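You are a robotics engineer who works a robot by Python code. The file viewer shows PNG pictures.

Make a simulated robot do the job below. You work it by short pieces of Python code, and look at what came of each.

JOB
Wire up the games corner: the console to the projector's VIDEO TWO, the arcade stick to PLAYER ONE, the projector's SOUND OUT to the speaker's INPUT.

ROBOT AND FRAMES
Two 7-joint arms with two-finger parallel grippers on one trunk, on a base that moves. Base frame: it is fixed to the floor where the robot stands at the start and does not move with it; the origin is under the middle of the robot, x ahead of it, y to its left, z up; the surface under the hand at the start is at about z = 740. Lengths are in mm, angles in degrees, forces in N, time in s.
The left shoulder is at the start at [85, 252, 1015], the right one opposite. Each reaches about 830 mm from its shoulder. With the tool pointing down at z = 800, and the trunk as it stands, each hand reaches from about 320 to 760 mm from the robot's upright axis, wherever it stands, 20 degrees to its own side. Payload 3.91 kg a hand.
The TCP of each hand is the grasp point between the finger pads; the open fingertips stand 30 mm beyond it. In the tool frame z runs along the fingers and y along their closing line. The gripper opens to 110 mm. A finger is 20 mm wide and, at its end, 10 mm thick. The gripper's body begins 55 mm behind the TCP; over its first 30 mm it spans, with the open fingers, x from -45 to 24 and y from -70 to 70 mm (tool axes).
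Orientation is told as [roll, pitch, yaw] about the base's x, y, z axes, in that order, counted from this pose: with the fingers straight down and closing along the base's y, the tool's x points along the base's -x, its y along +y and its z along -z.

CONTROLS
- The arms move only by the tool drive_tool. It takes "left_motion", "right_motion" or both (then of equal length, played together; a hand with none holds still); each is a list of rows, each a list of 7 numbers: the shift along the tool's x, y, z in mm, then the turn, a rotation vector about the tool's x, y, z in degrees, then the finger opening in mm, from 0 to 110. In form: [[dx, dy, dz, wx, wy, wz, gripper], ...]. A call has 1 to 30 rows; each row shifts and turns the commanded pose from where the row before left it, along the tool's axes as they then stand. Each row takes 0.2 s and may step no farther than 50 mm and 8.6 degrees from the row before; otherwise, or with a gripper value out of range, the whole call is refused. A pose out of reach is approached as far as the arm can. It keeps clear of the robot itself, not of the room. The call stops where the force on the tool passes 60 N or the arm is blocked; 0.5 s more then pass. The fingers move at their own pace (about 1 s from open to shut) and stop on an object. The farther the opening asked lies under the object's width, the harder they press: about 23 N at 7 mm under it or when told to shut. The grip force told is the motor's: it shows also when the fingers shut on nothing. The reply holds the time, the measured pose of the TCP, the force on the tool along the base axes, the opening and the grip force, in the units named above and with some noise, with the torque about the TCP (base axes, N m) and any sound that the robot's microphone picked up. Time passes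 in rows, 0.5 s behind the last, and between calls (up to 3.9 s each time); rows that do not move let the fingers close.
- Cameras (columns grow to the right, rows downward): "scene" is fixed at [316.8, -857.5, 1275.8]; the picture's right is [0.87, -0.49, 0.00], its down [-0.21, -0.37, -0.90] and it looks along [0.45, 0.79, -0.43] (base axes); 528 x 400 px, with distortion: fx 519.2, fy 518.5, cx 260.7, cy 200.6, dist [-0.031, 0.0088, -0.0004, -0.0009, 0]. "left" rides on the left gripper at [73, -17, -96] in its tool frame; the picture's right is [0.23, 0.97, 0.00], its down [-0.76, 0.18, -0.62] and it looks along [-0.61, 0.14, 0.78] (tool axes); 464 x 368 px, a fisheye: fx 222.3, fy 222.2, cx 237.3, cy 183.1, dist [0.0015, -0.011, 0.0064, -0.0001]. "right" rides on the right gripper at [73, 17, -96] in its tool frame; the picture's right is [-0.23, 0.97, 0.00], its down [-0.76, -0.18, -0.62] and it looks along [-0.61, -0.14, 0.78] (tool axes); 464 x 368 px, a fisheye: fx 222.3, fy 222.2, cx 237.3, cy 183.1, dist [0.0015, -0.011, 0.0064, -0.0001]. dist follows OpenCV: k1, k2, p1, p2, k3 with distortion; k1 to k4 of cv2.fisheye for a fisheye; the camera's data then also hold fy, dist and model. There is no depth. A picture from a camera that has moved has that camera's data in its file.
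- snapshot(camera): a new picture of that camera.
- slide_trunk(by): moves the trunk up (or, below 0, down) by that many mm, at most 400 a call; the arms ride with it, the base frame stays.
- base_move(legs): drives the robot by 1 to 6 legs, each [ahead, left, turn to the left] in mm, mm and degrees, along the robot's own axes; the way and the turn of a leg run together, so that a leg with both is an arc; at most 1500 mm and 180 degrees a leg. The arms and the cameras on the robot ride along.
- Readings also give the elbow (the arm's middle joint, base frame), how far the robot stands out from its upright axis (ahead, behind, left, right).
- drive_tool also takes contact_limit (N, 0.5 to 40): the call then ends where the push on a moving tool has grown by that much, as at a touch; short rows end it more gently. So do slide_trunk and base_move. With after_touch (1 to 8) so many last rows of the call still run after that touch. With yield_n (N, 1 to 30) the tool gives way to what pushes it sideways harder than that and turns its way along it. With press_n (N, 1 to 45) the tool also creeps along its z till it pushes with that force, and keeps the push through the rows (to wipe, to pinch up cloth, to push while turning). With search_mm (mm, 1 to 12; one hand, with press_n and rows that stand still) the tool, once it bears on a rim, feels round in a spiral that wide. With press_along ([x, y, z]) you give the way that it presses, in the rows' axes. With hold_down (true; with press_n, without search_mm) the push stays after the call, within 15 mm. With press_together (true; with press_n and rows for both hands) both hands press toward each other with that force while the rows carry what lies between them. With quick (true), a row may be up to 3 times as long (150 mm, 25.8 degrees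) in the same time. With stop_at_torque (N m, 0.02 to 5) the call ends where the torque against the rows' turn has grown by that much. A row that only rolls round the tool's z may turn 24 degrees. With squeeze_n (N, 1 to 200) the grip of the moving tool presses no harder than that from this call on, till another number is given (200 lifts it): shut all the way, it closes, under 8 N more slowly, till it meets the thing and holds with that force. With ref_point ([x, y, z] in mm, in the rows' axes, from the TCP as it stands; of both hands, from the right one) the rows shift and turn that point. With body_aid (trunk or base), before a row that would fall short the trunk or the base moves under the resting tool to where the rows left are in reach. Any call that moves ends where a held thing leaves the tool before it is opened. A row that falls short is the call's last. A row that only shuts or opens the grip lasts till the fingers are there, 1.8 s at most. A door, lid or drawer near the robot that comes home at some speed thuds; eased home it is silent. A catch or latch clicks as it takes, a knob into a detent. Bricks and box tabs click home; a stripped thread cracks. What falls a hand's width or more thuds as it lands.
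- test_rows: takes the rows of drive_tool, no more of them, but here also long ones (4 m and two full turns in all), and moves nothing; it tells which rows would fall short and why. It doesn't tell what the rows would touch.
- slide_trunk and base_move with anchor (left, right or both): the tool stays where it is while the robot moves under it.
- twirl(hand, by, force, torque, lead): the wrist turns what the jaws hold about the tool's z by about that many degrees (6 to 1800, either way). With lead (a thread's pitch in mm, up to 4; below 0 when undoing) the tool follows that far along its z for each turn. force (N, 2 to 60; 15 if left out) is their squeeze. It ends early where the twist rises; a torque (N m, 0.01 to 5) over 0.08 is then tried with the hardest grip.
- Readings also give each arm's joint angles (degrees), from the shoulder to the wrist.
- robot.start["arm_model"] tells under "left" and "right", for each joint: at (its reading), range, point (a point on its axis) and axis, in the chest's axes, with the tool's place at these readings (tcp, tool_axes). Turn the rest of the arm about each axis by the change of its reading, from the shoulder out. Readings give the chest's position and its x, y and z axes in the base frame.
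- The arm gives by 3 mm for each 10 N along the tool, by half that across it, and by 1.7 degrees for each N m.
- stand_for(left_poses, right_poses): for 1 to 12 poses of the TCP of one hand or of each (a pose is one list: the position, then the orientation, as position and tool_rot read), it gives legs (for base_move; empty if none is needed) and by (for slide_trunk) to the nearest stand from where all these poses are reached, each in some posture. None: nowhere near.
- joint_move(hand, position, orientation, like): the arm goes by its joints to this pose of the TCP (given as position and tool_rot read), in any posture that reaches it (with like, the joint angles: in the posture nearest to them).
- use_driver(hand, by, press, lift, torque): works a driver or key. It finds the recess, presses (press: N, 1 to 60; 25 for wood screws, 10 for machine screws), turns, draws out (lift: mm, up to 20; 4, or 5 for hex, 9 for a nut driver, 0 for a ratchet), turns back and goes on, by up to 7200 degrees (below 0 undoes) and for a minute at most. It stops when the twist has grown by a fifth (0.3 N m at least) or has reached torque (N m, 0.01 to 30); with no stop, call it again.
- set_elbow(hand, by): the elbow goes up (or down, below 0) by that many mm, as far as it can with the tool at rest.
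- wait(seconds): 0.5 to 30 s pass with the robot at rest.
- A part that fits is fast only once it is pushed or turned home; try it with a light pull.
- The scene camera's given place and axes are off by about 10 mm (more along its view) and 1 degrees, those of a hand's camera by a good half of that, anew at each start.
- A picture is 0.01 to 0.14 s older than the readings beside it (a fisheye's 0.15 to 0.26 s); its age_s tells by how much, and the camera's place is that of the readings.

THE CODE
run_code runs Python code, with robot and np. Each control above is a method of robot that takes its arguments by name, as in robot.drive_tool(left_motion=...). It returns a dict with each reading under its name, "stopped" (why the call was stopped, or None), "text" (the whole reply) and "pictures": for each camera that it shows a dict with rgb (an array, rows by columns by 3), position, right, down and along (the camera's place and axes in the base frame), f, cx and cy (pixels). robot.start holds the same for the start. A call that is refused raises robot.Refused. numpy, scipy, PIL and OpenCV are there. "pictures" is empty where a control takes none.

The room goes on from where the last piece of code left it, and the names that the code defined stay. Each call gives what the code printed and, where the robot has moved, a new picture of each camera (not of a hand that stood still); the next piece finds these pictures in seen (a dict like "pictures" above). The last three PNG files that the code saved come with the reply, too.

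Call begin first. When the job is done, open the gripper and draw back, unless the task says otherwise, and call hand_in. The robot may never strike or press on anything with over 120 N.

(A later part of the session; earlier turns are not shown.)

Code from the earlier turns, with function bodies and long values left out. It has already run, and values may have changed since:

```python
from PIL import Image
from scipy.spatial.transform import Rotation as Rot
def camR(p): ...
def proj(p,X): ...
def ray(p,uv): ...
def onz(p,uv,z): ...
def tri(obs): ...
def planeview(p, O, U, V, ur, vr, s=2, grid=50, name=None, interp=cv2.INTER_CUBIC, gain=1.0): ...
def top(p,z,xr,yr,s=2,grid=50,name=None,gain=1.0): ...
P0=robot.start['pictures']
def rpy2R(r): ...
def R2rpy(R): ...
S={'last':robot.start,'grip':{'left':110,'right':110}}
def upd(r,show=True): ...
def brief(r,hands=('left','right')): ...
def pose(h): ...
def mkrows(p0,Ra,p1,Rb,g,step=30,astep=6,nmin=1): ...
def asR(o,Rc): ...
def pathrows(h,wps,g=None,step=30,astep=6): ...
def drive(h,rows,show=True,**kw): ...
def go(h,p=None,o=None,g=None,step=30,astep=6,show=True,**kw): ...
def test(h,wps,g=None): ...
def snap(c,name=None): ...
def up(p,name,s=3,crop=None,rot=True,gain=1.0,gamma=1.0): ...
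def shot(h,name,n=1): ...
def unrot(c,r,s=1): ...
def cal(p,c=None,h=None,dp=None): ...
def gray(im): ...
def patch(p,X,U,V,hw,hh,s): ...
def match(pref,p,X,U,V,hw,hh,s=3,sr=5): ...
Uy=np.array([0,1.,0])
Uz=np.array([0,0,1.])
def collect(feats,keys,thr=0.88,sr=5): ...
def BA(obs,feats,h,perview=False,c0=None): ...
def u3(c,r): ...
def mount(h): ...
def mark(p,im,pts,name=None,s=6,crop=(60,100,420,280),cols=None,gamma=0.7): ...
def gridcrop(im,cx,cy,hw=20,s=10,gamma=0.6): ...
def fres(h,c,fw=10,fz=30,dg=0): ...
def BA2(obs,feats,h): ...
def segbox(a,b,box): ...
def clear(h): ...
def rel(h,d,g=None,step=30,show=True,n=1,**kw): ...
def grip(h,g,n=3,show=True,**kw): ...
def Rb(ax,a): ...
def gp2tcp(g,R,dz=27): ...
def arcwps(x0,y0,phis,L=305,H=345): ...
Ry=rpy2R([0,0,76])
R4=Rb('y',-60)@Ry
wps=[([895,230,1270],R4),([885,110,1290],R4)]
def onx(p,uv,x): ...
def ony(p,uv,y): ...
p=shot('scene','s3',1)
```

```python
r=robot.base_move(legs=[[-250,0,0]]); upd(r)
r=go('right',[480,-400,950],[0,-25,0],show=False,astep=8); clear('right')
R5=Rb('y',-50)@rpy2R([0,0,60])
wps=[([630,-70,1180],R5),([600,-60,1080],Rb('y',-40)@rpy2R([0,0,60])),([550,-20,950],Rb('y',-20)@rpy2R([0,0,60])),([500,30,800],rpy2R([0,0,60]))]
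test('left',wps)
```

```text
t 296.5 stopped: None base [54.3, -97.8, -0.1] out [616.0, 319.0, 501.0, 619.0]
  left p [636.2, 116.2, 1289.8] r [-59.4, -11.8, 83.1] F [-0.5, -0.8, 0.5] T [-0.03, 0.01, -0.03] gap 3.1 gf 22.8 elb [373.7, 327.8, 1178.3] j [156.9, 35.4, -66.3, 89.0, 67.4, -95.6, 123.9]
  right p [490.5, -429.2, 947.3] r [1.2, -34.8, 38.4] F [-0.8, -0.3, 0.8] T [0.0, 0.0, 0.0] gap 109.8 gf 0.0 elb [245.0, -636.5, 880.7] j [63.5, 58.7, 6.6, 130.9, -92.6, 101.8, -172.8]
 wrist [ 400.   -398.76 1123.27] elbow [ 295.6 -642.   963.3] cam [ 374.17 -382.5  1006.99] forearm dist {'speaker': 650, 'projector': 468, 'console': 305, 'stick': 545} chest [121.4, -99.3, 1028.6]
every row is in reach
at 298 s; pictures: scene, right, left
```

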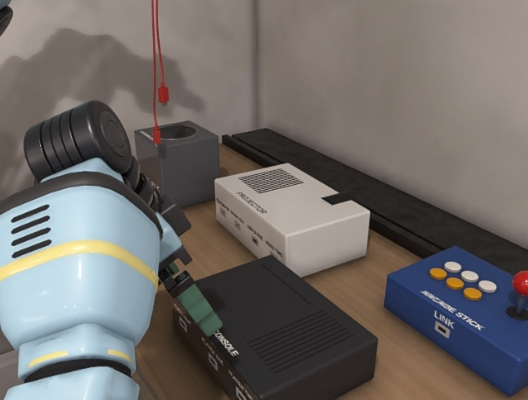

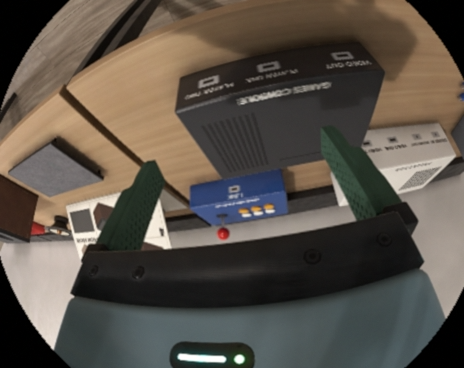

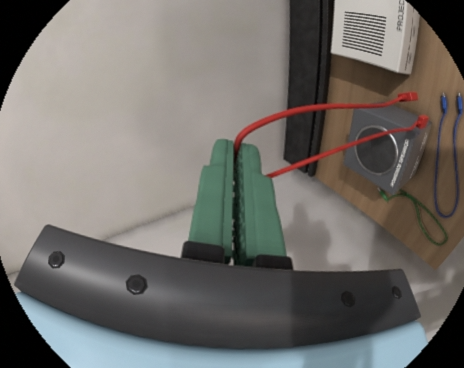

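```python
r=go('left',[635,-80,1180],R5,step=9); clear('left')
r=robot.wait(seconds=6); upd(r,False)
r=drive('left',pathrows('left',[([625,-75,1110],Rb('y',-45)@rpy2R([0,0,60])),([600,-40,1040],Rb('y',-35)@rpy2R([0,0,60])),([570,-10,980],Rb('y',-25)@rpy2R([0,0,60]))],step=8)); clear('left')
p=shot('left','l25',1); up(p,'a.png',s=2,gamma=0.7)
```

```text
t 305.6 stopped: None base [53.9, -97.9, -0.1] out [614.0, 319.0, 362.0, 620.0]
  left p [633.2, -82.1, 1180.0] r [-46.0, -22.8, 69.8] F [-0.3, -0.1, -0.4] T [-0.03, -0.01, -0.03] gap 3.1 gf 23.1 elb [429.1, 190.0, 1173.4] j [152.2, 11.9, -73.7, 85.7, 66.6, -98.9, 128.7]
  >> left joints allow a turn about the tool's z of: [300.0, -50.0]
 wrist [ 487.27  -82.91 1301.67] elbow [ 429.1  190.  1173.4] cam [ 545.68 -154.19 1224.46] forearm dist {'speaker': 339, 'projector': 475, 'console': 482, 'stick': 663} chest [122.1, -98.8, 1026.3]
t 318.1 stopped: None base [53.9, -97.8, -0.1] out [549.0, 318.0, 450.0, 620.0]
  left p [570.2, -9.4, 981.9] r [-21.7, -12.1, 62.0] F [-0.8, 0.2, 0.2] T [-0.02, 0.01, -0.01] gap 3.1 gf 22.9 elb [437.7, 284.2, 1072.6] j [133.6, 28.2, -76.3, 111.2, 79.2, -100.5, 140.1]
  >> left joints allow a turn about the tool's z of: [310.0, -30.0]
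 wrist [ 490.8    -9.09 1154.51] elbow [ 437.7  284.2 1072.6] cam [ 509.9   -80.85 1059.96] forearm dist {'speaker': 262, 'projector': 393, 'console': 378, 'stick': 600} chest [119.4, -98.9, 1031.3]
at 318 s; pictures: scene, left, a.png
```

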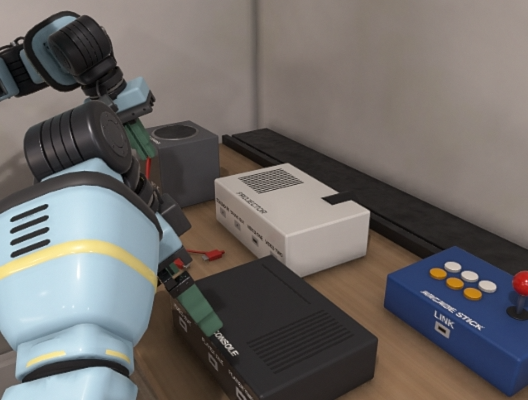

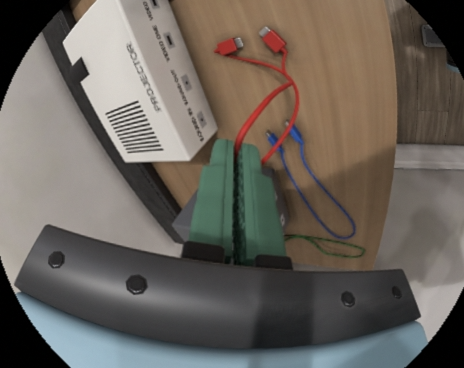

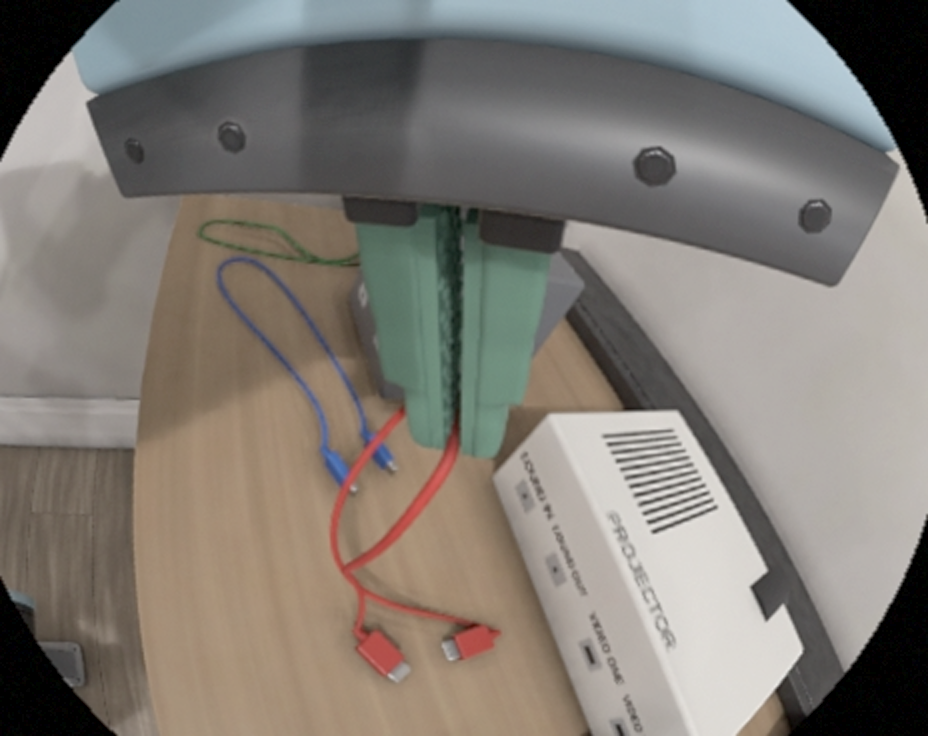

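```python
wps=[([535,40,880],Rb('y',-10)@rpy2R([0,0,45])),([505,85,800],rpy2R([0,0,30]))]
test('left',wps)
r=drive('left',pathrows('left',wps,step=8)); clear('left')
p=shot('left','l26',1); up(p,'a.png',s=2,gamma=0.7)
```

```text
every row is in reach
t 324.6 stopped: None base [53.9, -97.8, -0.1] out [501.0, 319.0, 536.0, 620.0]
  left p [506.4, 83.9, 799.5] r [-0.5, 0.0, 30.3] F [0.6, 0.6, -0.9] T [0.04, -0.02, 0.0] gap 3.1 gf 22.9 elb [388.1, 371.8, 976.7] j [116.1, 45.8, -84.4, 119.7, 84.1, -91.9, 103.6]
  >> left joints allow a turn about the tool's z of: [270.0, -70.0]
 wrist [505.56  85.33 989.49] elbow [388.1 371.8 976.7] cam [451.53  33.12 895.64] forearm dist {'speaker': 177, 'projector': 281, 'console': 309, 'stick': 582} chest [121.7, -98.6, 1025.5]
at 325 s; pictures: scene, left, a.png
```

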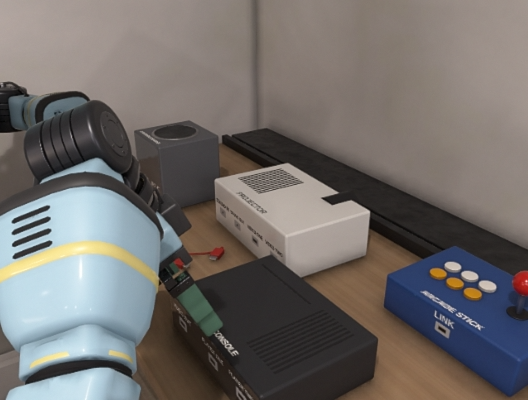

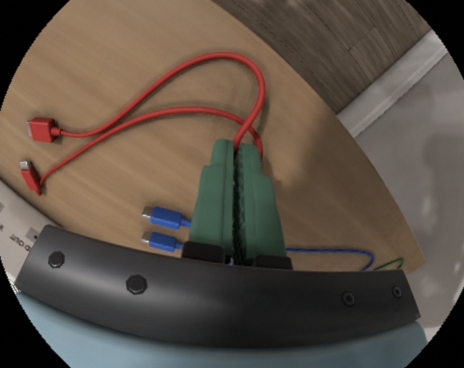

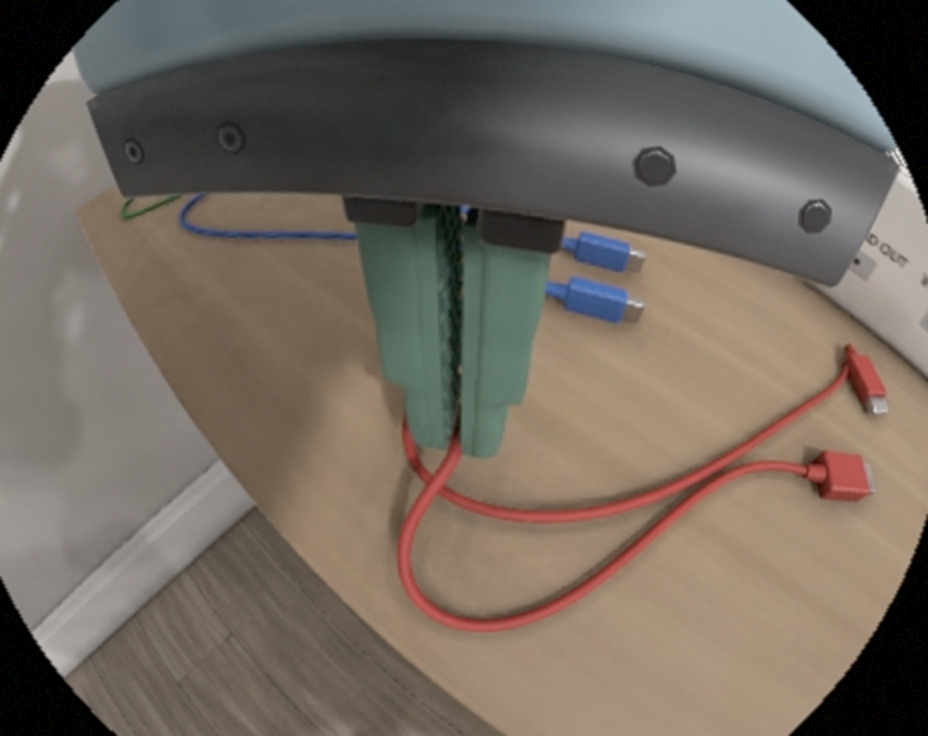

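```python
r=go('left',[510,88,777],[0,0,30],step=8,show=False)
grip('left',18,3,show=False)
r=rel('left',[0,0,40],step=8,show=False)
r=go('left',[500,280,980],[0,-15,0],g=60,show=False); clear('left')
wps=[([560,-150,950],[0,-10,0]),([640,-90,860],[0,0,0])]
test('right',wps)
r=drive('right',pathrows('right',wps,g=110)); clear('right')
p=shot('right','r8',3); up(p,'a.png',s=3,gamma=0.8)
top(cal(p),750,(540,720),(-170,-10),7,10,'b.png',gain=1.3);
```

```text
wrist [ 450.52  280.17 1163.03] elbow [ 242.1  469.2 1039. ] cam [ 404.28  263.33 1053.34] forearm dist {'speaker': 318, 'projector': 492, 'console': 573, 'stick': 823} chest [121.1, -99.5, 1027.3]
every row is in reach
t 333.8 stopped: None base [53.9, -97.9, -0.1] out [640.0, 318.0, 640.0, 318.0]
  right p [641.1, -91.3, 858.2] r [0.1, 0.3, -0.3] F [-0.7, -0.6, -0.2] T [0.0, 0.0, -0.05] gap 109.8 gf 0.1 elb [473.4, -349.2, 1024.2] j [124.9, 4.5, -84.8, 66.2, -91.6, 94.9, -118.0]
  >> right joints allow a turn about the tool's z of: [290.0, -50.0]
 wrist [ 642.09  -91.64 1048.2 ] elbow [ 473.4 -349.2 1024.2] cam [568.69 -74.09 954.61] forearm dist {'speaker': 291, 'projector': 228, 'console': 217, 'stick': 387} chest [119.3, -98.4, 1030.5]
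at 334 s; pictures: scene, right, left, a.png, b.png
```

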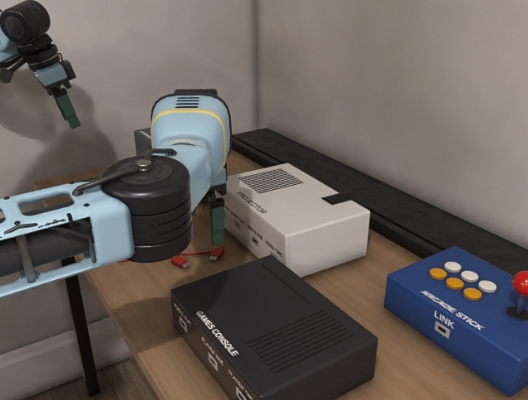

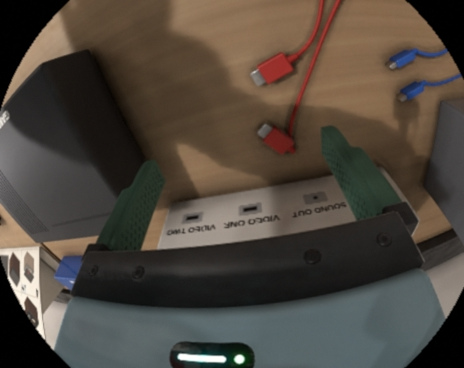

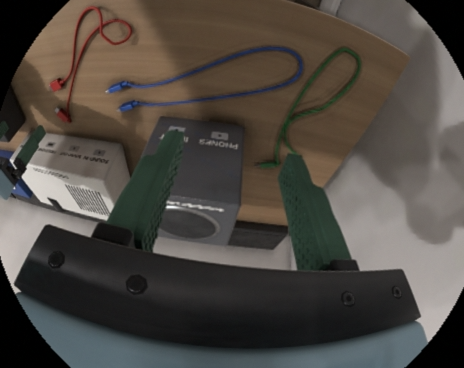

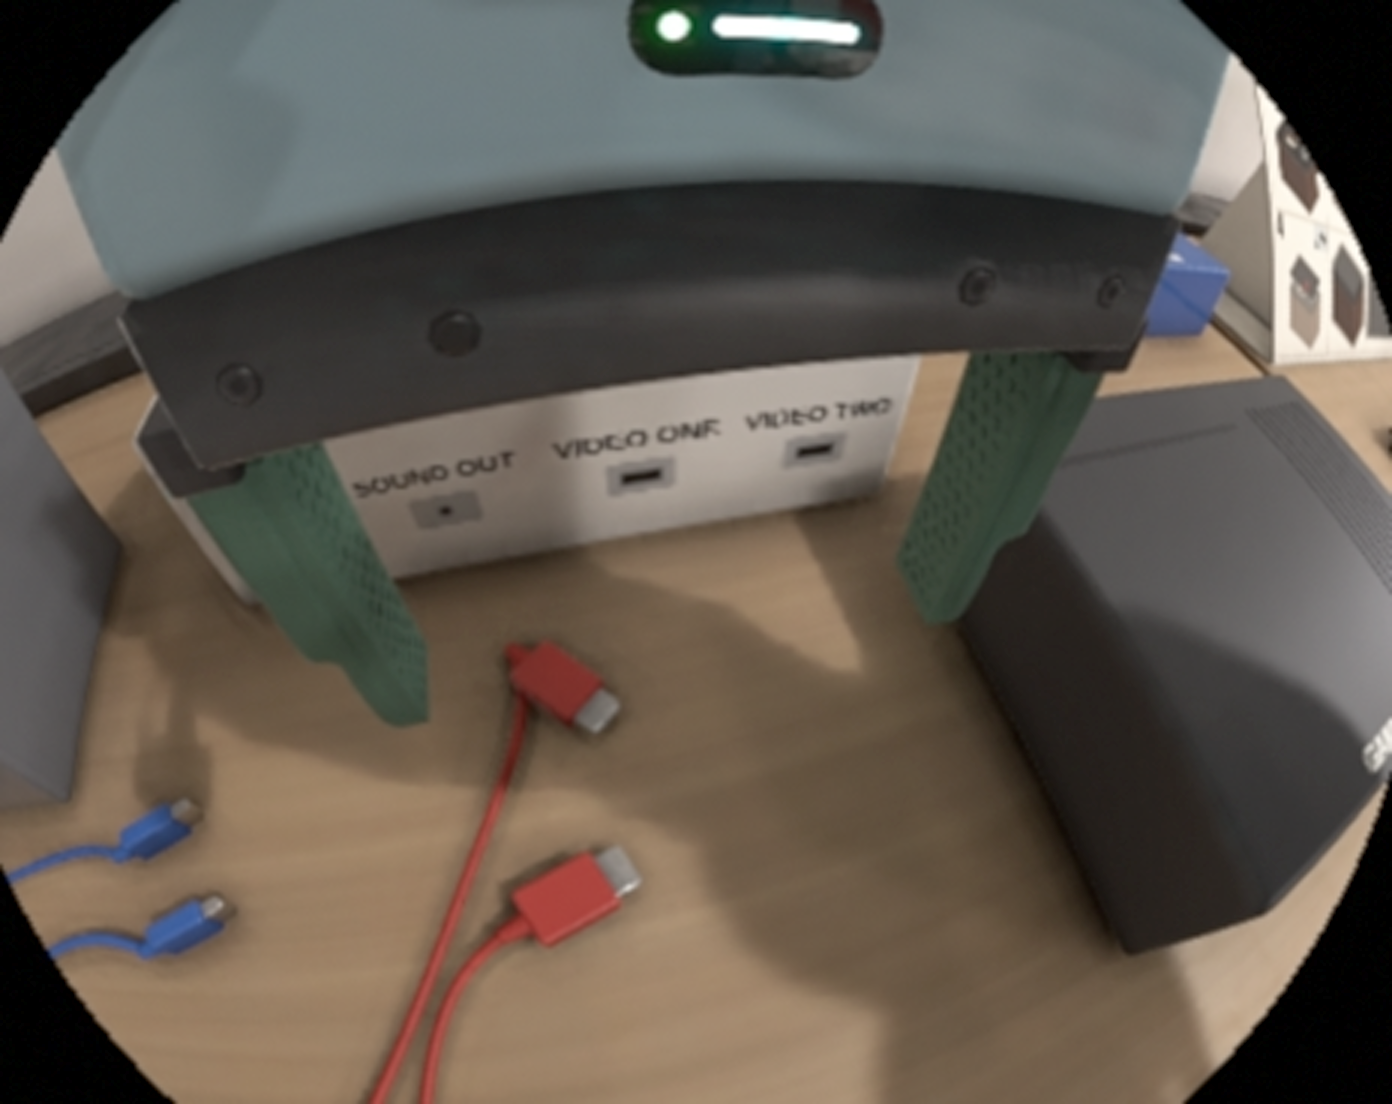

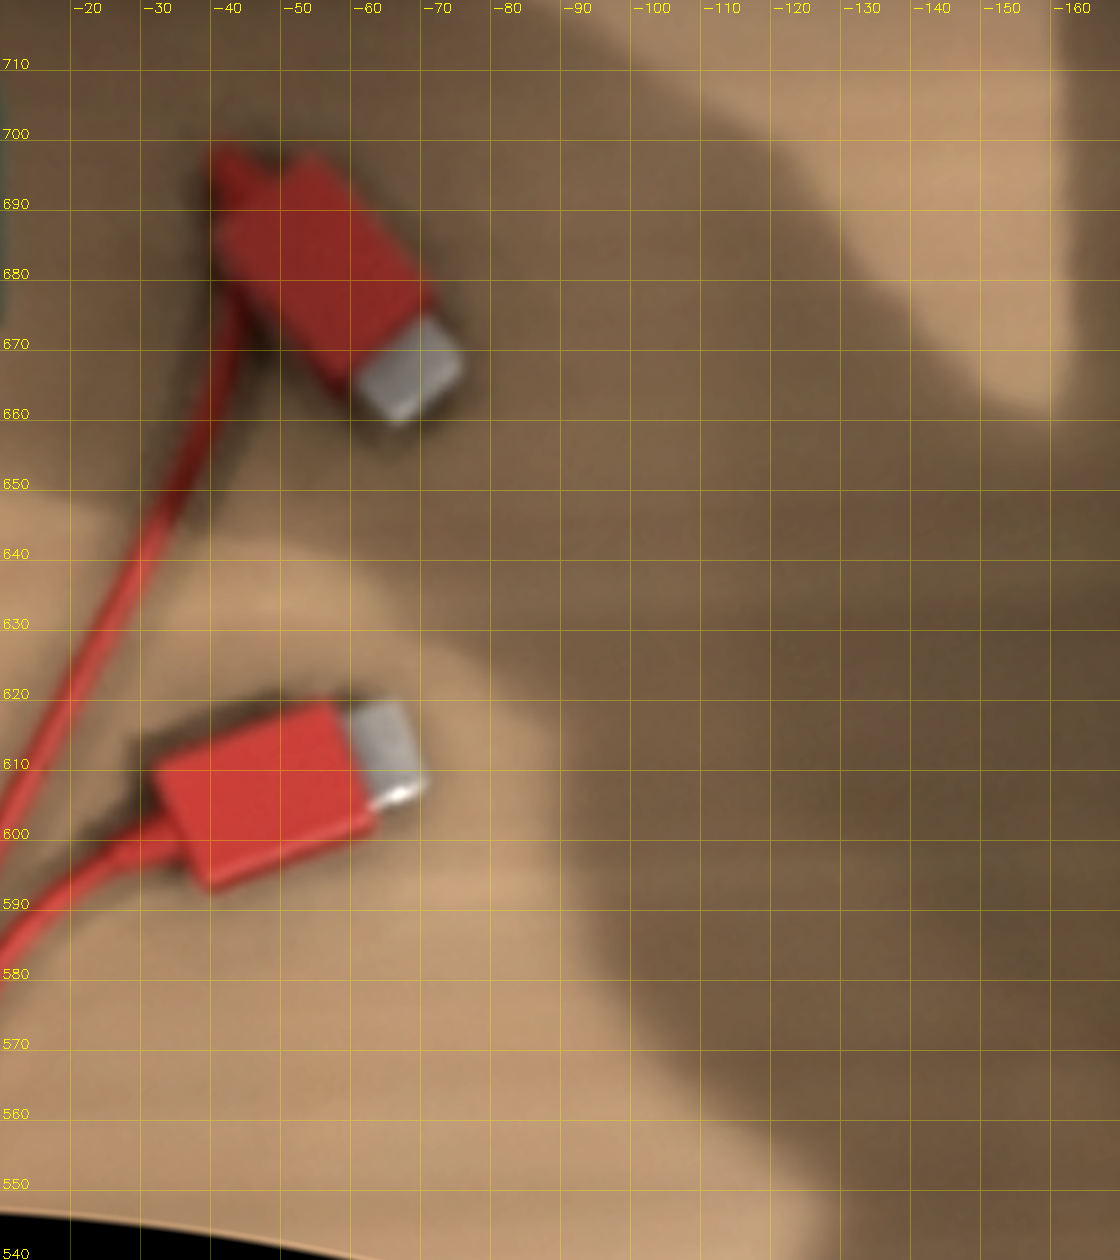

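```python
def dirv(a): return np.array([np.cos(np.radians(a)),np.sin(np.radians(a)),0])
def camtool(h): return cal(mount(h))
def toolview(p,h,z,xr=(-45,45),yr=(-35,35),s=10,grid=5,name=None,gain=1.3):
    # view of the plane z(tool)=const; up = -x tool (ahead), left = +y tool
    q=camtool(h); q['rgb']=p['rgb']
    return planeview(q,[0,0,z],[0,1,0],[1,0,0],(yr[1],yr[0]),xr,s,grid,name,gain=gain)
az=-67.4; G=np.array([606.5,-47.5,0])-3*dirv(az)
r=go('right',[G[0],G[1],800],[0,0,az],g=30,step=20); clear('right')
p=shot('right','r9',3); up(p,'a.png',s=3,gamma=0.8)
toolview(p,'right',pose('right')[0][2]-751,name='b.png');
```

```text
t 336.6 stopped: None base [53.9, -97.8, -0.1] out [615.0, 319.0, 640.0, 307.0]
  right p [606.8, -43.4, 800.5] r [0.1, -0.2, -67.4] F [-0.1, 0.6, -0.5] T [0.03, -0.02, 0.01] gap 29.7 gf 0.0 elb [468.9, -320.3, 991.4] j [120.3, 0.1, -88.1, 69.3, -95.1, 90.1, -43.4]
  >> right joints allow a turn about the tool's z of: [220.0, -120.0]
 wrist [606.24 -42.92 990.5 ] elbow [ 468.9 -320.3  991.4] cam [594.16  30.77 896.27] forearm dist {'speaker': 226, 'projector': 200, 'console': 178, 'stick': 396} chest [121.6, -99.7, 1029.2]
at 337 s; pictures: scene, right, a.png, b.png
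```

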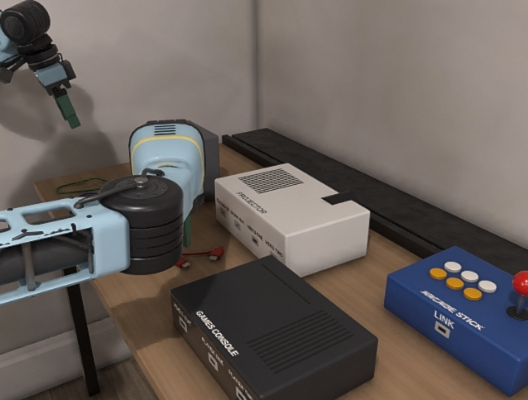

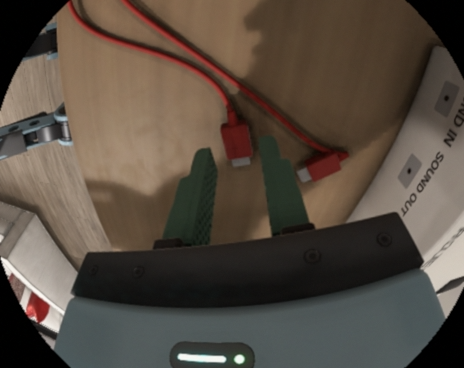

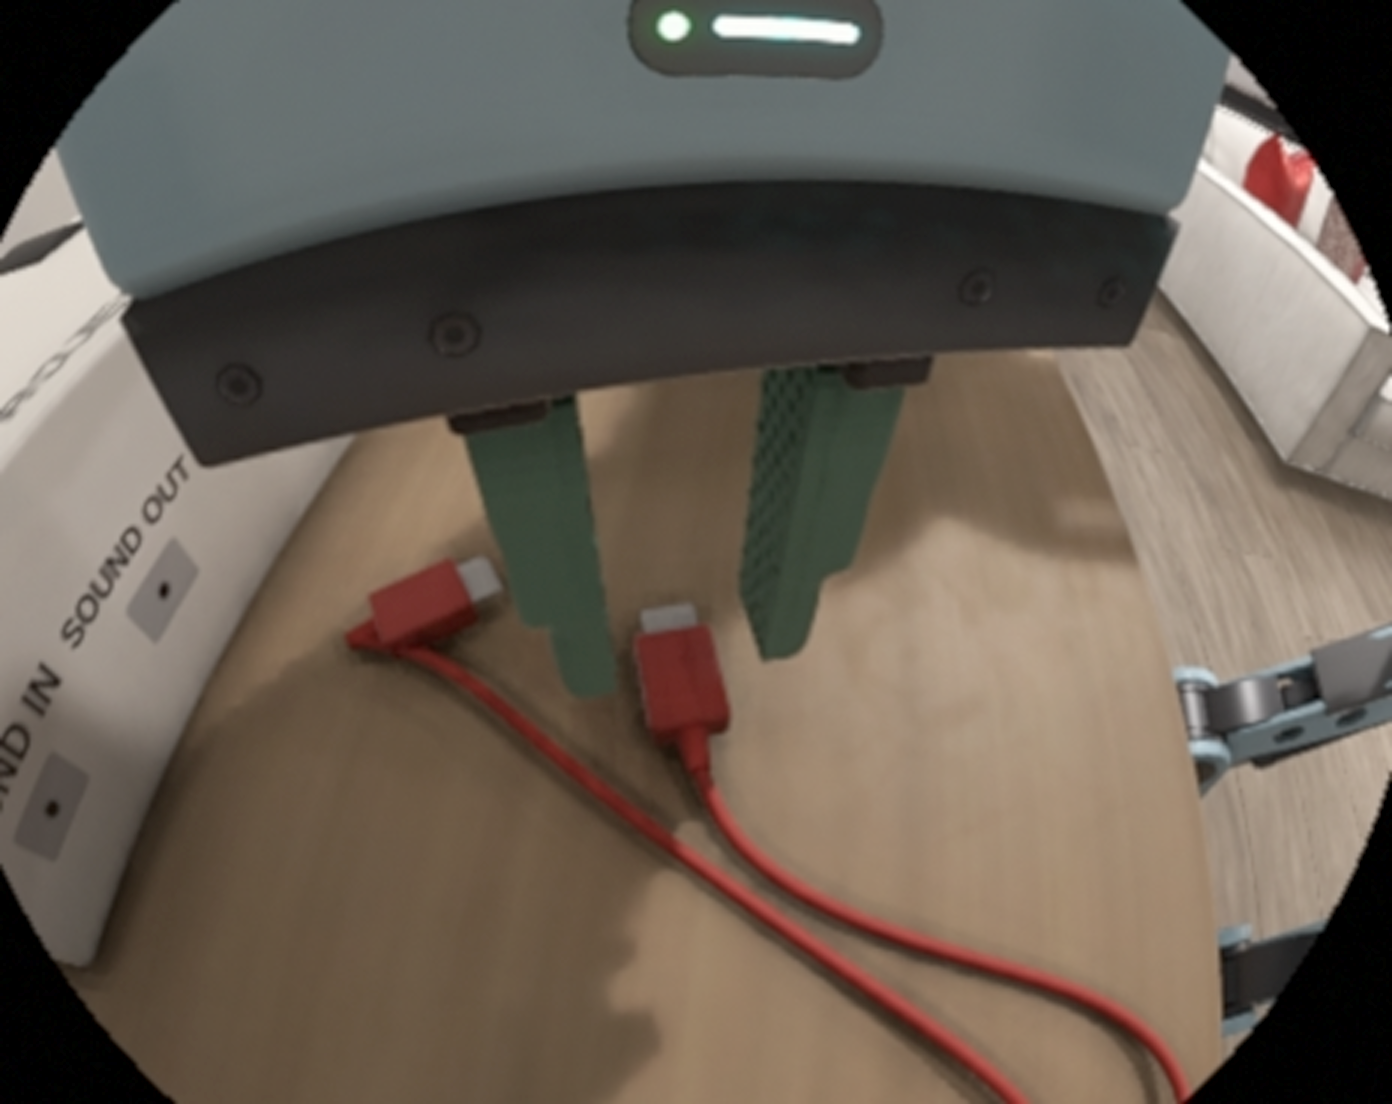

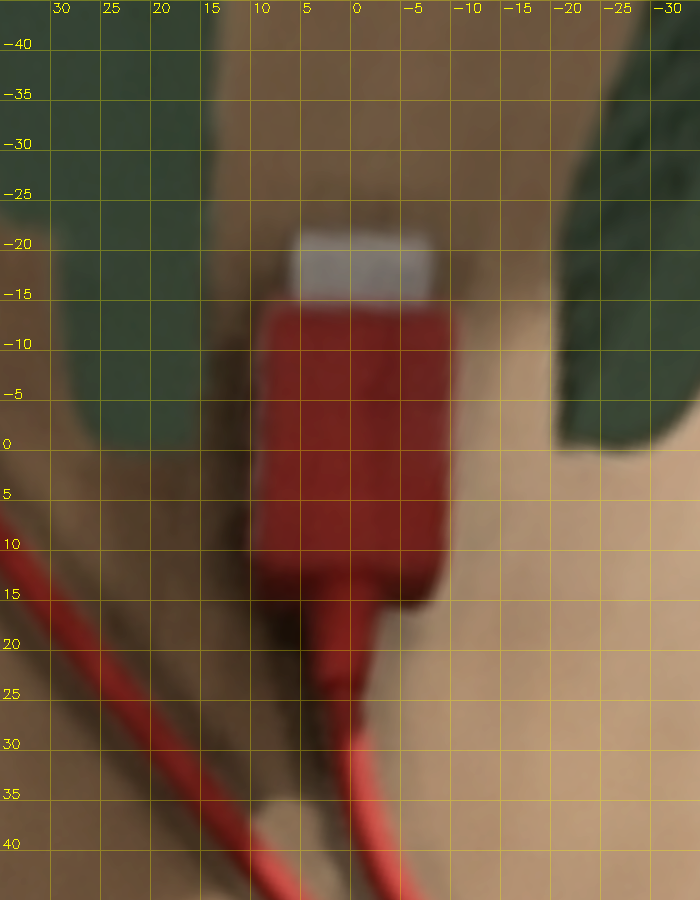

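```python
def trel(h,d=(0,0,0),w=(0,0,0),g=None,step=10,astep=4,show=True,**kw):
    g=S['grip'][h] if g is None else g
    return drive(h,mkrows(np.zeros(3),np.eye(3),np.array(d,float),Rot.from_rotvec(np.radians(w)).as_matrix(),g,step,astep),show,**kw)
trel('right',[1.5,-0.5,22],[0,0,2],g=26,show=False)
r=trel('right',[0,0,14],step=0.8,contact_limit=4)
p=shot('right','r10',3); a=toolview(p,'right',19)
r=grip('right',0,5)
p=shot('right','r11',3); b=toolview(p,'right',19)
r=trel('right',[0,0,-30],step=6)
p=shot('right','r12',3); c=toolview(p,'right',19)
Image.fromarray(np.hstack([a,b,c])).save('a.png')
```

```text
t 341.0 stopped: stopped in row 14 (right hand): the force on the tool changed by as much as was asked; the commanded pose now lies on the row's line, as far along as the tool got base [53.9, -97.8, -0.1] out [613.0, 319.0, 640.0, 307.0]
  right p [605.2, -43.4, 768.7] r [0.1, -0.1, -69.5] F [0.0, 0.0, 0.9] T [-0.03, 0.01, -0.04] gap 25.6 gf 0.1 elb [464.3, -318.4, 975.6] j [117.6, -0.2, -89.7, 68.7, -96.9, 87.7, -41.4]
  >> right joints allow a turn about the tool's z of: [230.0, -130.0]
  >> stopped in row 14 (right hand): the force on the tool changed by as much as was asked; the commanded pose now lies on the row's line, as far along as the tool got
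t 342.3 stopped: None base [53.9, -97.8, -0.1] out [613.0, 319.0, 640.0, 307.0]
  right p [605.2, -43.4, 768.8] r [0.1, -0.1, -69.5] F [-0.9, 0.5, 0.7] T [-0.02, 0.01, 0.0] gap 18.9 gf 22.8 elb [464.3, -318.4, 975.6] j [117.6, -0.2, -89.7, 68.7, -96.9, 87.7, -41.4]
  >> right joints allow a turn about the tool's z of: [230.0, -130.0]
t 343.6 stopped: None base [53.9, -97.8, -0.1] out [613.0, 319.0, 640.0, 307.0]
  right p [605.7, -43.8, 799.7] r [0.1, -0.1, -69.5] F [1.0, 0.5, -0.2] T [0.02, -0.03, -0.03] gap 18.9 gf 22.5 elb [468.9, -321.0, 990.1] j [120.2, 0.0, -88.0, 69.6, -95.2, 90.3, -40.9]
  >> right joints allow a turn about the tool's z of: [210.0, -130.0]
at 344 s; pictures: scene, right
```

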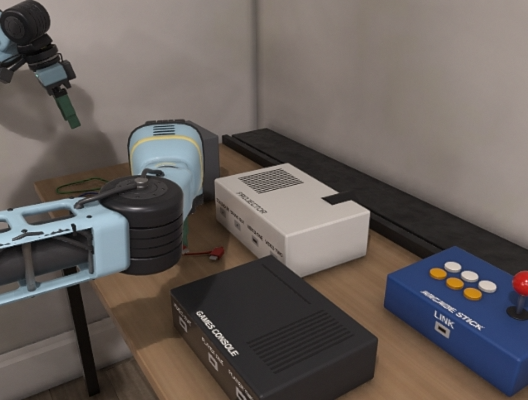

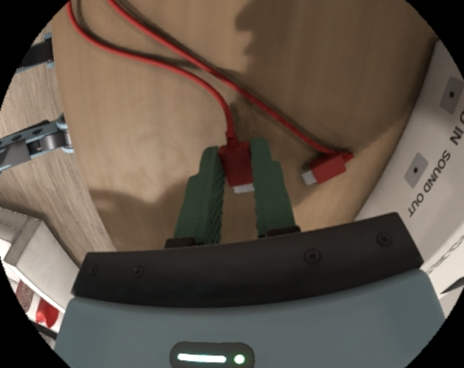

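View /workdir/runs/start0/a.png

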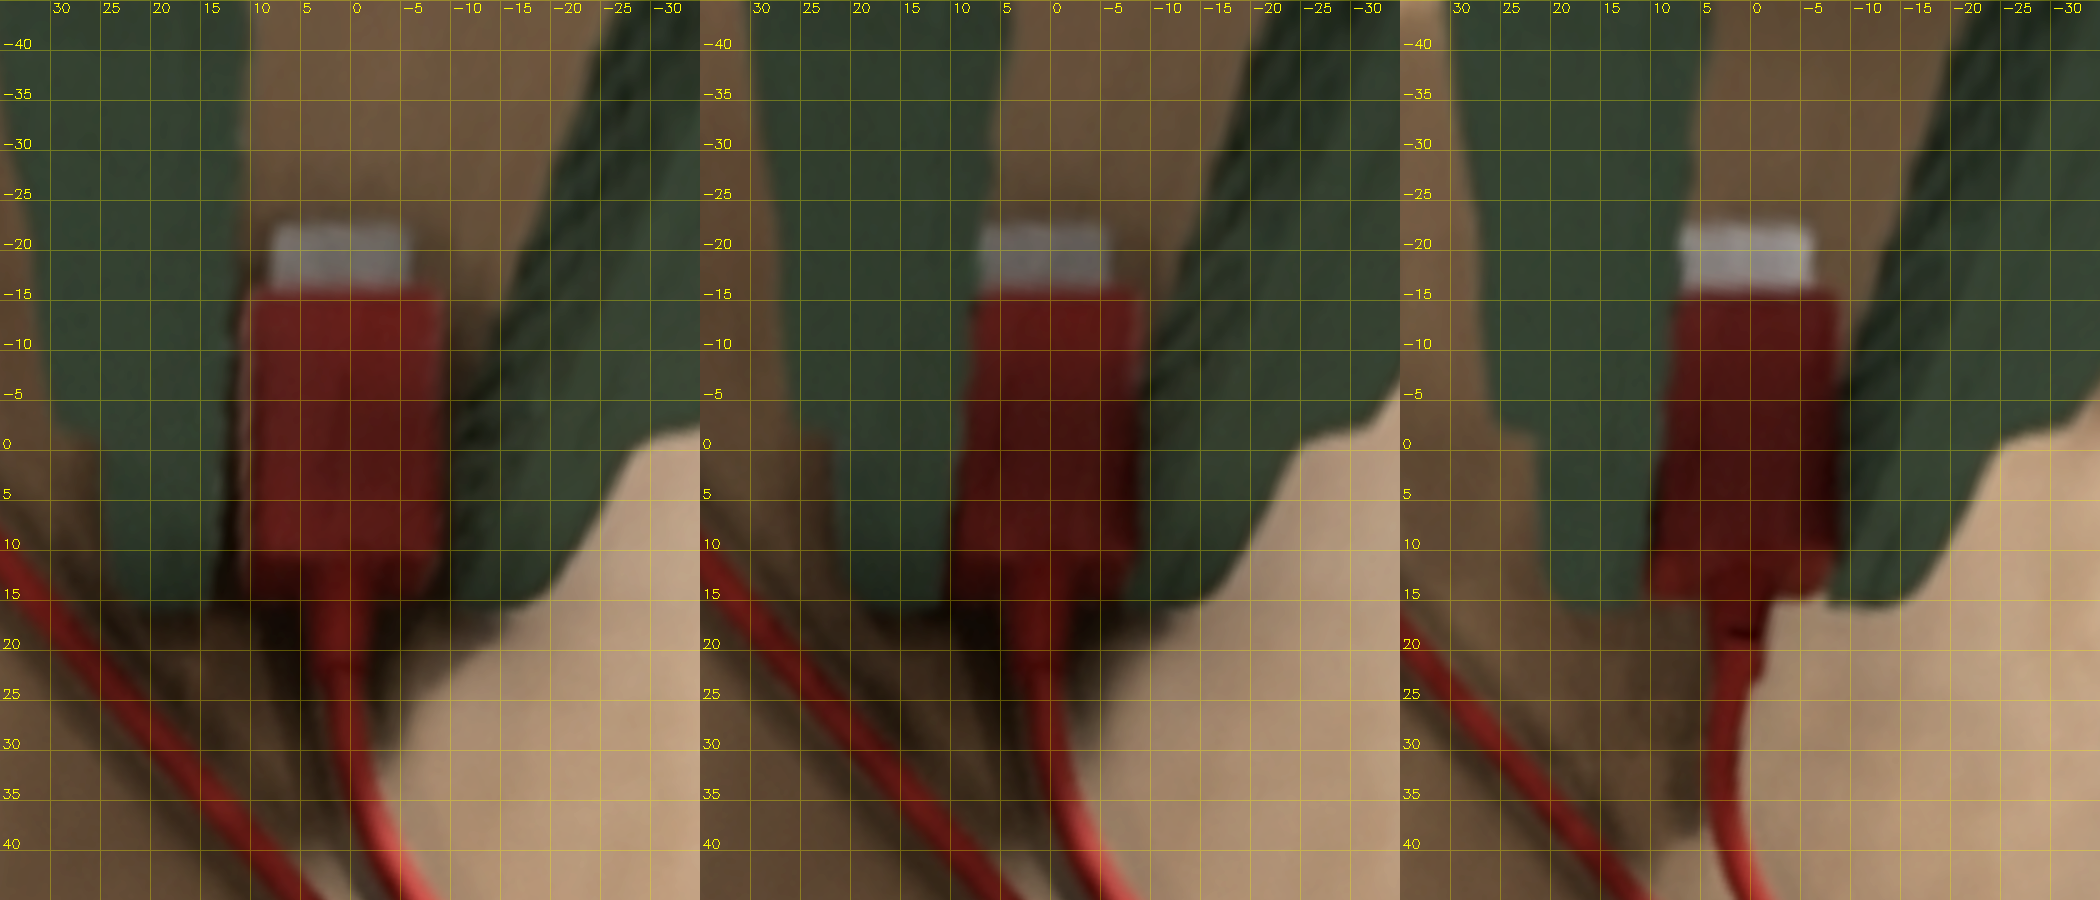

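```python
VO=np.array([530.7,-269.5,777.5]); aC=5.3
T=VO-50*dirv(aC)+[0,0,24.5]
wps=[([580,-70,830],[0,0,-60]),([485,-180,825],[0,0,-15]),(T,[0,0,aC])]
test('right',wps+[(T+35*dirv(aC),[0,0,aC])])
r=drive('right',pathrows('right',wps,step=12)); clear('right')
p=shot('right','i0',3); up(p,'a.png',s=3,gamma=0.8)
def faceview(p,O,az,ur=(45,-45),vr=(35,-40),s=10,grid=5,name=None,gain=1.2):
    U=dirv(az+90); return planeview(p,O,U,Uz,ur,vr,s,grid,name,gain=gain)
faceview(cal(p),VO,aC,name='b.png');
```

```text
every row is in reach
t 349.3 stopped: None base [53.9, -97.8, -0.1] out [476.0, 318.0, 640.0, 534.0]
  right p [480.8, -273.4, 801.9] r [0.0, 0.1, 5.2] F [0.1, -0.2, 0.7] T [0.01, 0.0, -0.01] gap 18.9 gf 22.4 elb [389.7, -564.7, 990.3] j [117.8, 45.7, -87.7, 124.1, -95.3, 90.5, -106.8]
  >> right joints allow a turn about the tool's z of: [280.0, -60.0]
 wrist [ 481.13 -273.37  991.9 ] elbow [ 389.7 -564.7  990.3] cam [ 406.73 -263.07  898.03] forearm dist {'speaker': 475, 'projector': 302, 'console': 184, 'stick': 416} chest [119.7, -99.6, 1032.4]
at 349 s; pictures: scene, right, a.png, b.png
```

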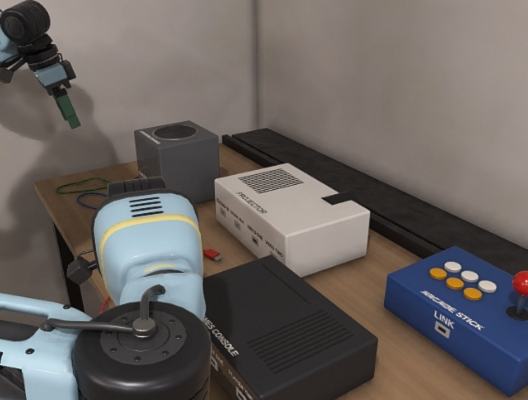

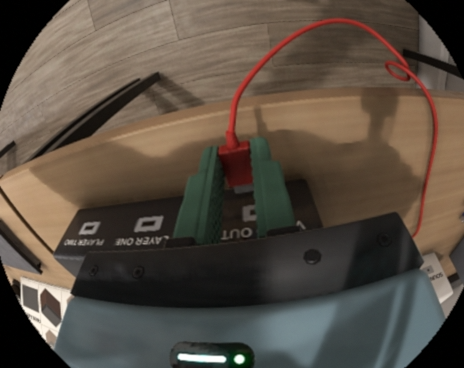

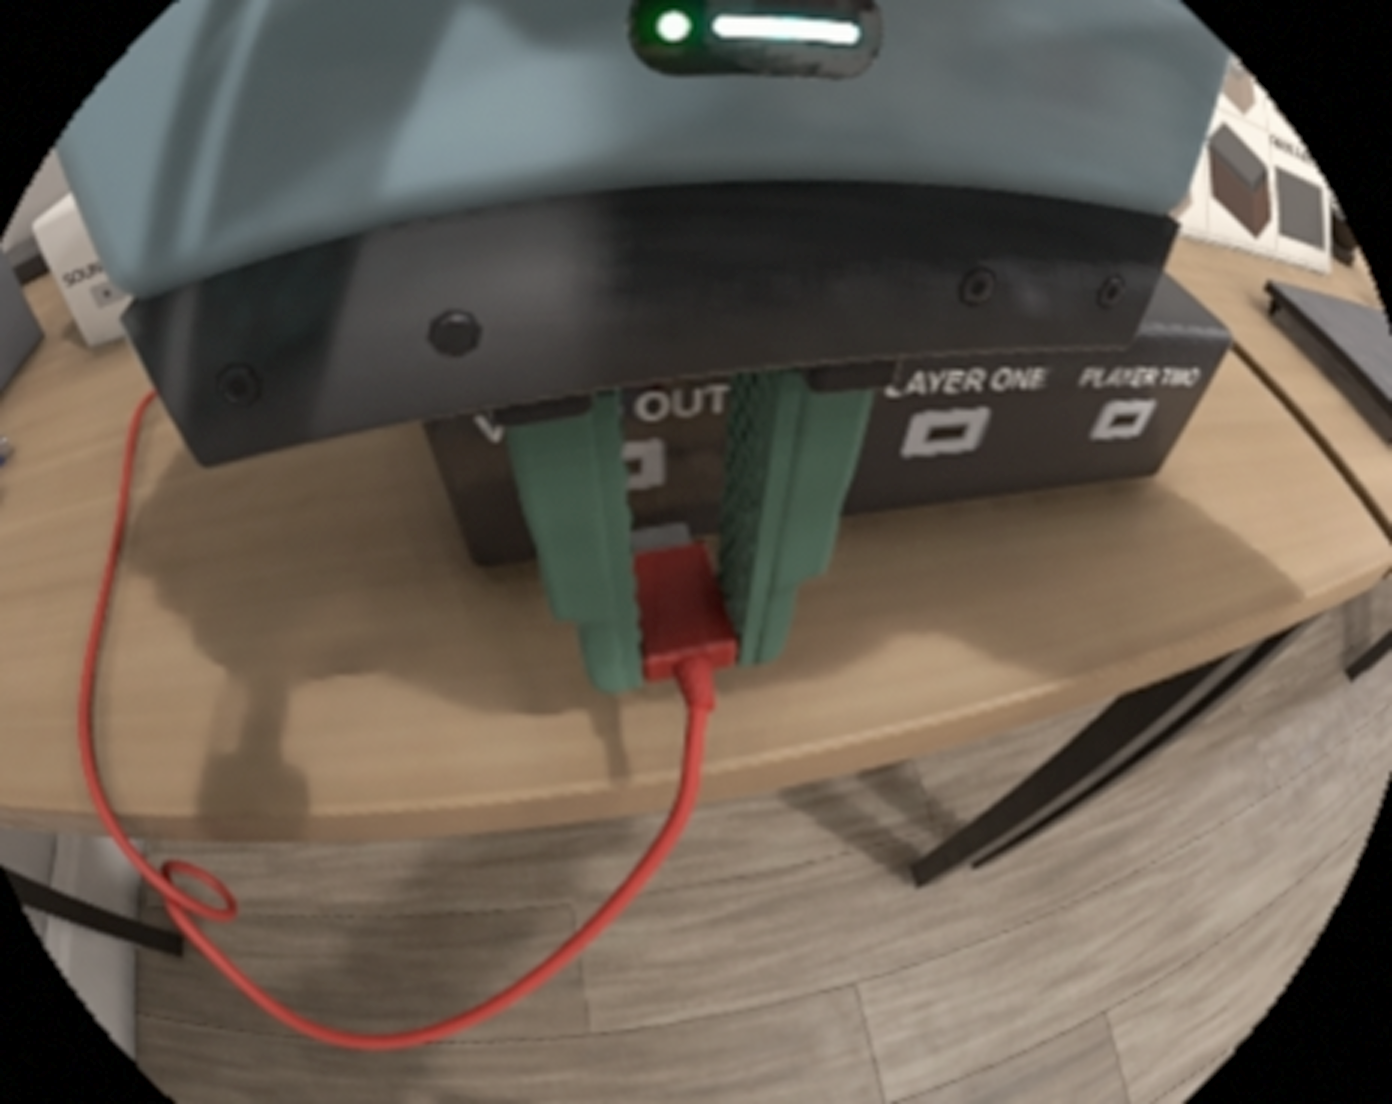

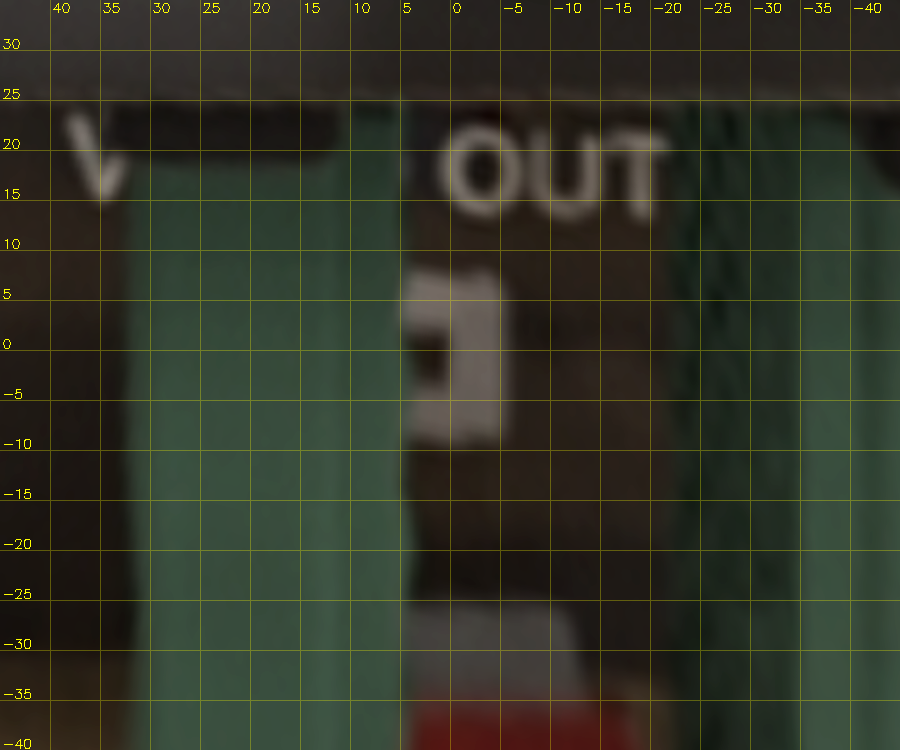

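```python
def toolface(p,h,x,yr=(30,-30),zr=(0,50),s=12,grid=5,name=None,gain=1.4):
    q=camtool(h); q['rgb']=p['rgb']
    return planeview(q,[x,0,0],[0,1,0],[0,0,1],yr,zr,s,grid,name,gain=gain)
trel('right',[-15,7.5,0],step=5)
p=shot('right','i1',3)
a=toolface(p,'right',-35,(40,-200),(-20,70),6,10,'a.png')
toolface(p,'right',-35,name='b.png');
```

```text
t 350.5 stopped: None base [53.9, -97.8, -0.1] out [489.0, 318.0, 640.0, 524.0]
  right p [495.6, -263.3, 801.0] r [-0.1, 0.1, 5.2] F [-1.1, -0.2, 0.5] T [0.0, 0.0, -0.01] gap 18.9 gf 22.8 elb [396.0, -559.0, 990.1] j [117.8, 43.5, -87.5, 120.5, -95.2, 90.6, -108.1]
  >> right joints allow a turn about the tool's z of: [280.0, -60.0]
at 350 s; pictures: scene, right, a.png, b.png
```

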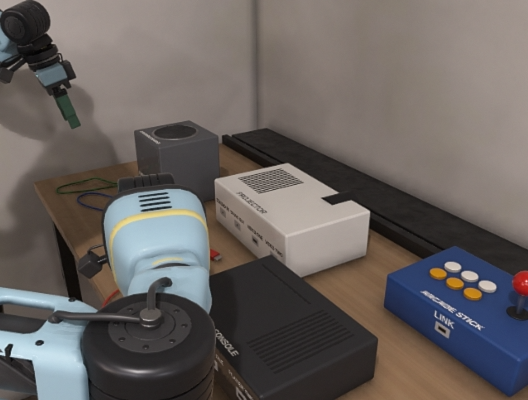

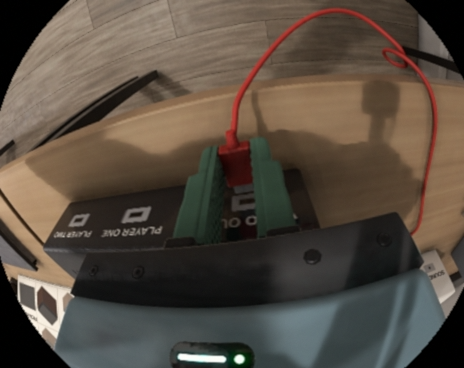

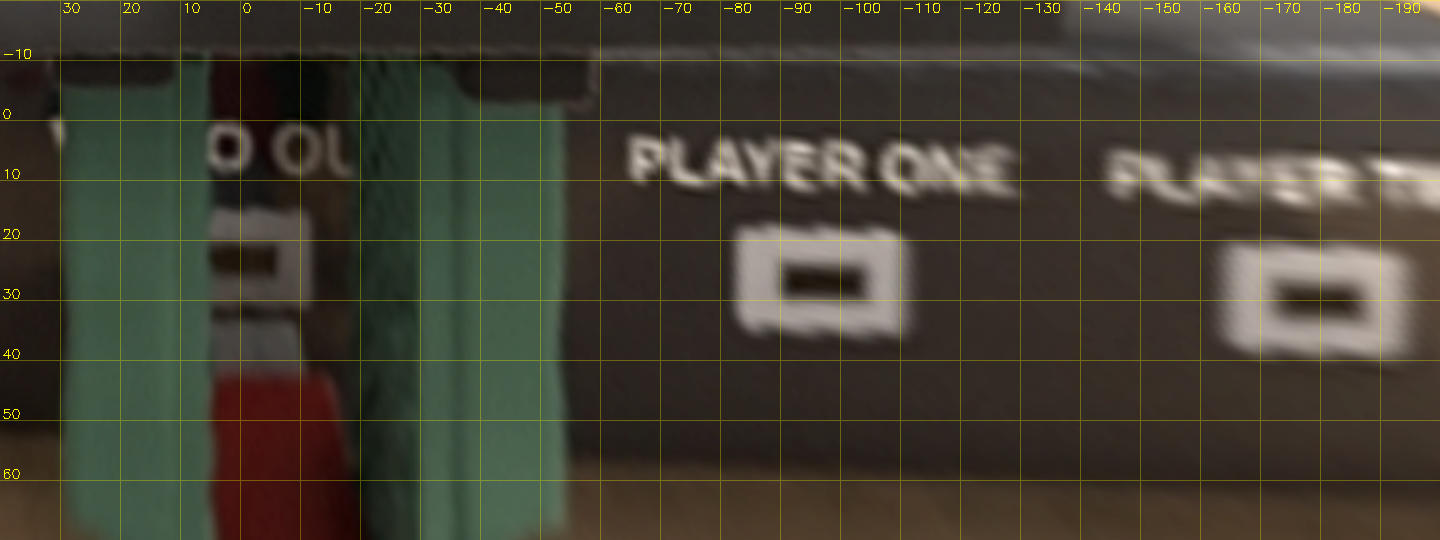

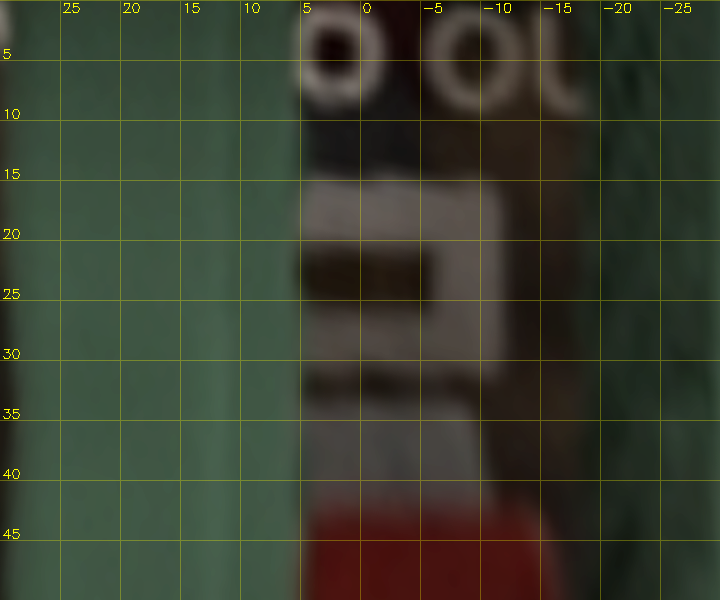

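```python
def tipturn(h,deg,tip,d=(0,0,0),**kw):
    R=Rot.from_rotvec(np.radians([0,0,deg])).as_matrix(); tip=np.array(tip,float)
    return trel(h,tip-R@tip+np.array(d,float),[0,0,deg],**kw)
tipturn('right',2.0,[-25,0,24.5],[-4,1.3,-1.6],show=False)
p=shot('right','i2',3)
a=toolface(p,'right',-31,(40,-200),(-20,70),6,10,'a.png')
r=trel('right',[-10,0,0],step=0.5,contact_limit=3)
p=shot('right','i3',3)
toolface(p,'right',-25,name='b.png');
```

```text
t 353.1 stopped: stopped in row 9 (right hand): the force on the tool changed by as much as was asked; the commanded pose now lies on the row's line, as far along as the tool got base [53.9, -97.8, -0.1] out [495.0, 318.0, 640.0, 520.0]
  right p [501.8, -262.0, 802.5] r [0.0, 0.0, 3.6] F [0.3, -0.6, -0.6] T [0.0, 0.02, 0.01] gap 18.9 gf 23.2 elb [403.7, -554.8, 990.8] j [118.0, 42.6, -87.3, 119.1, -95.0, 90.8, -107.2]
  >> right joints allow a turn about the tool's z of: [280.0, -60.0]
  >> stopped in row 9 (right hand): the force on the tool changed by as much as was asked; the commanded pose now lies on the row's line, as far along as the tool got
at 353 s; pictures: scene, right, a.png, b.png
```

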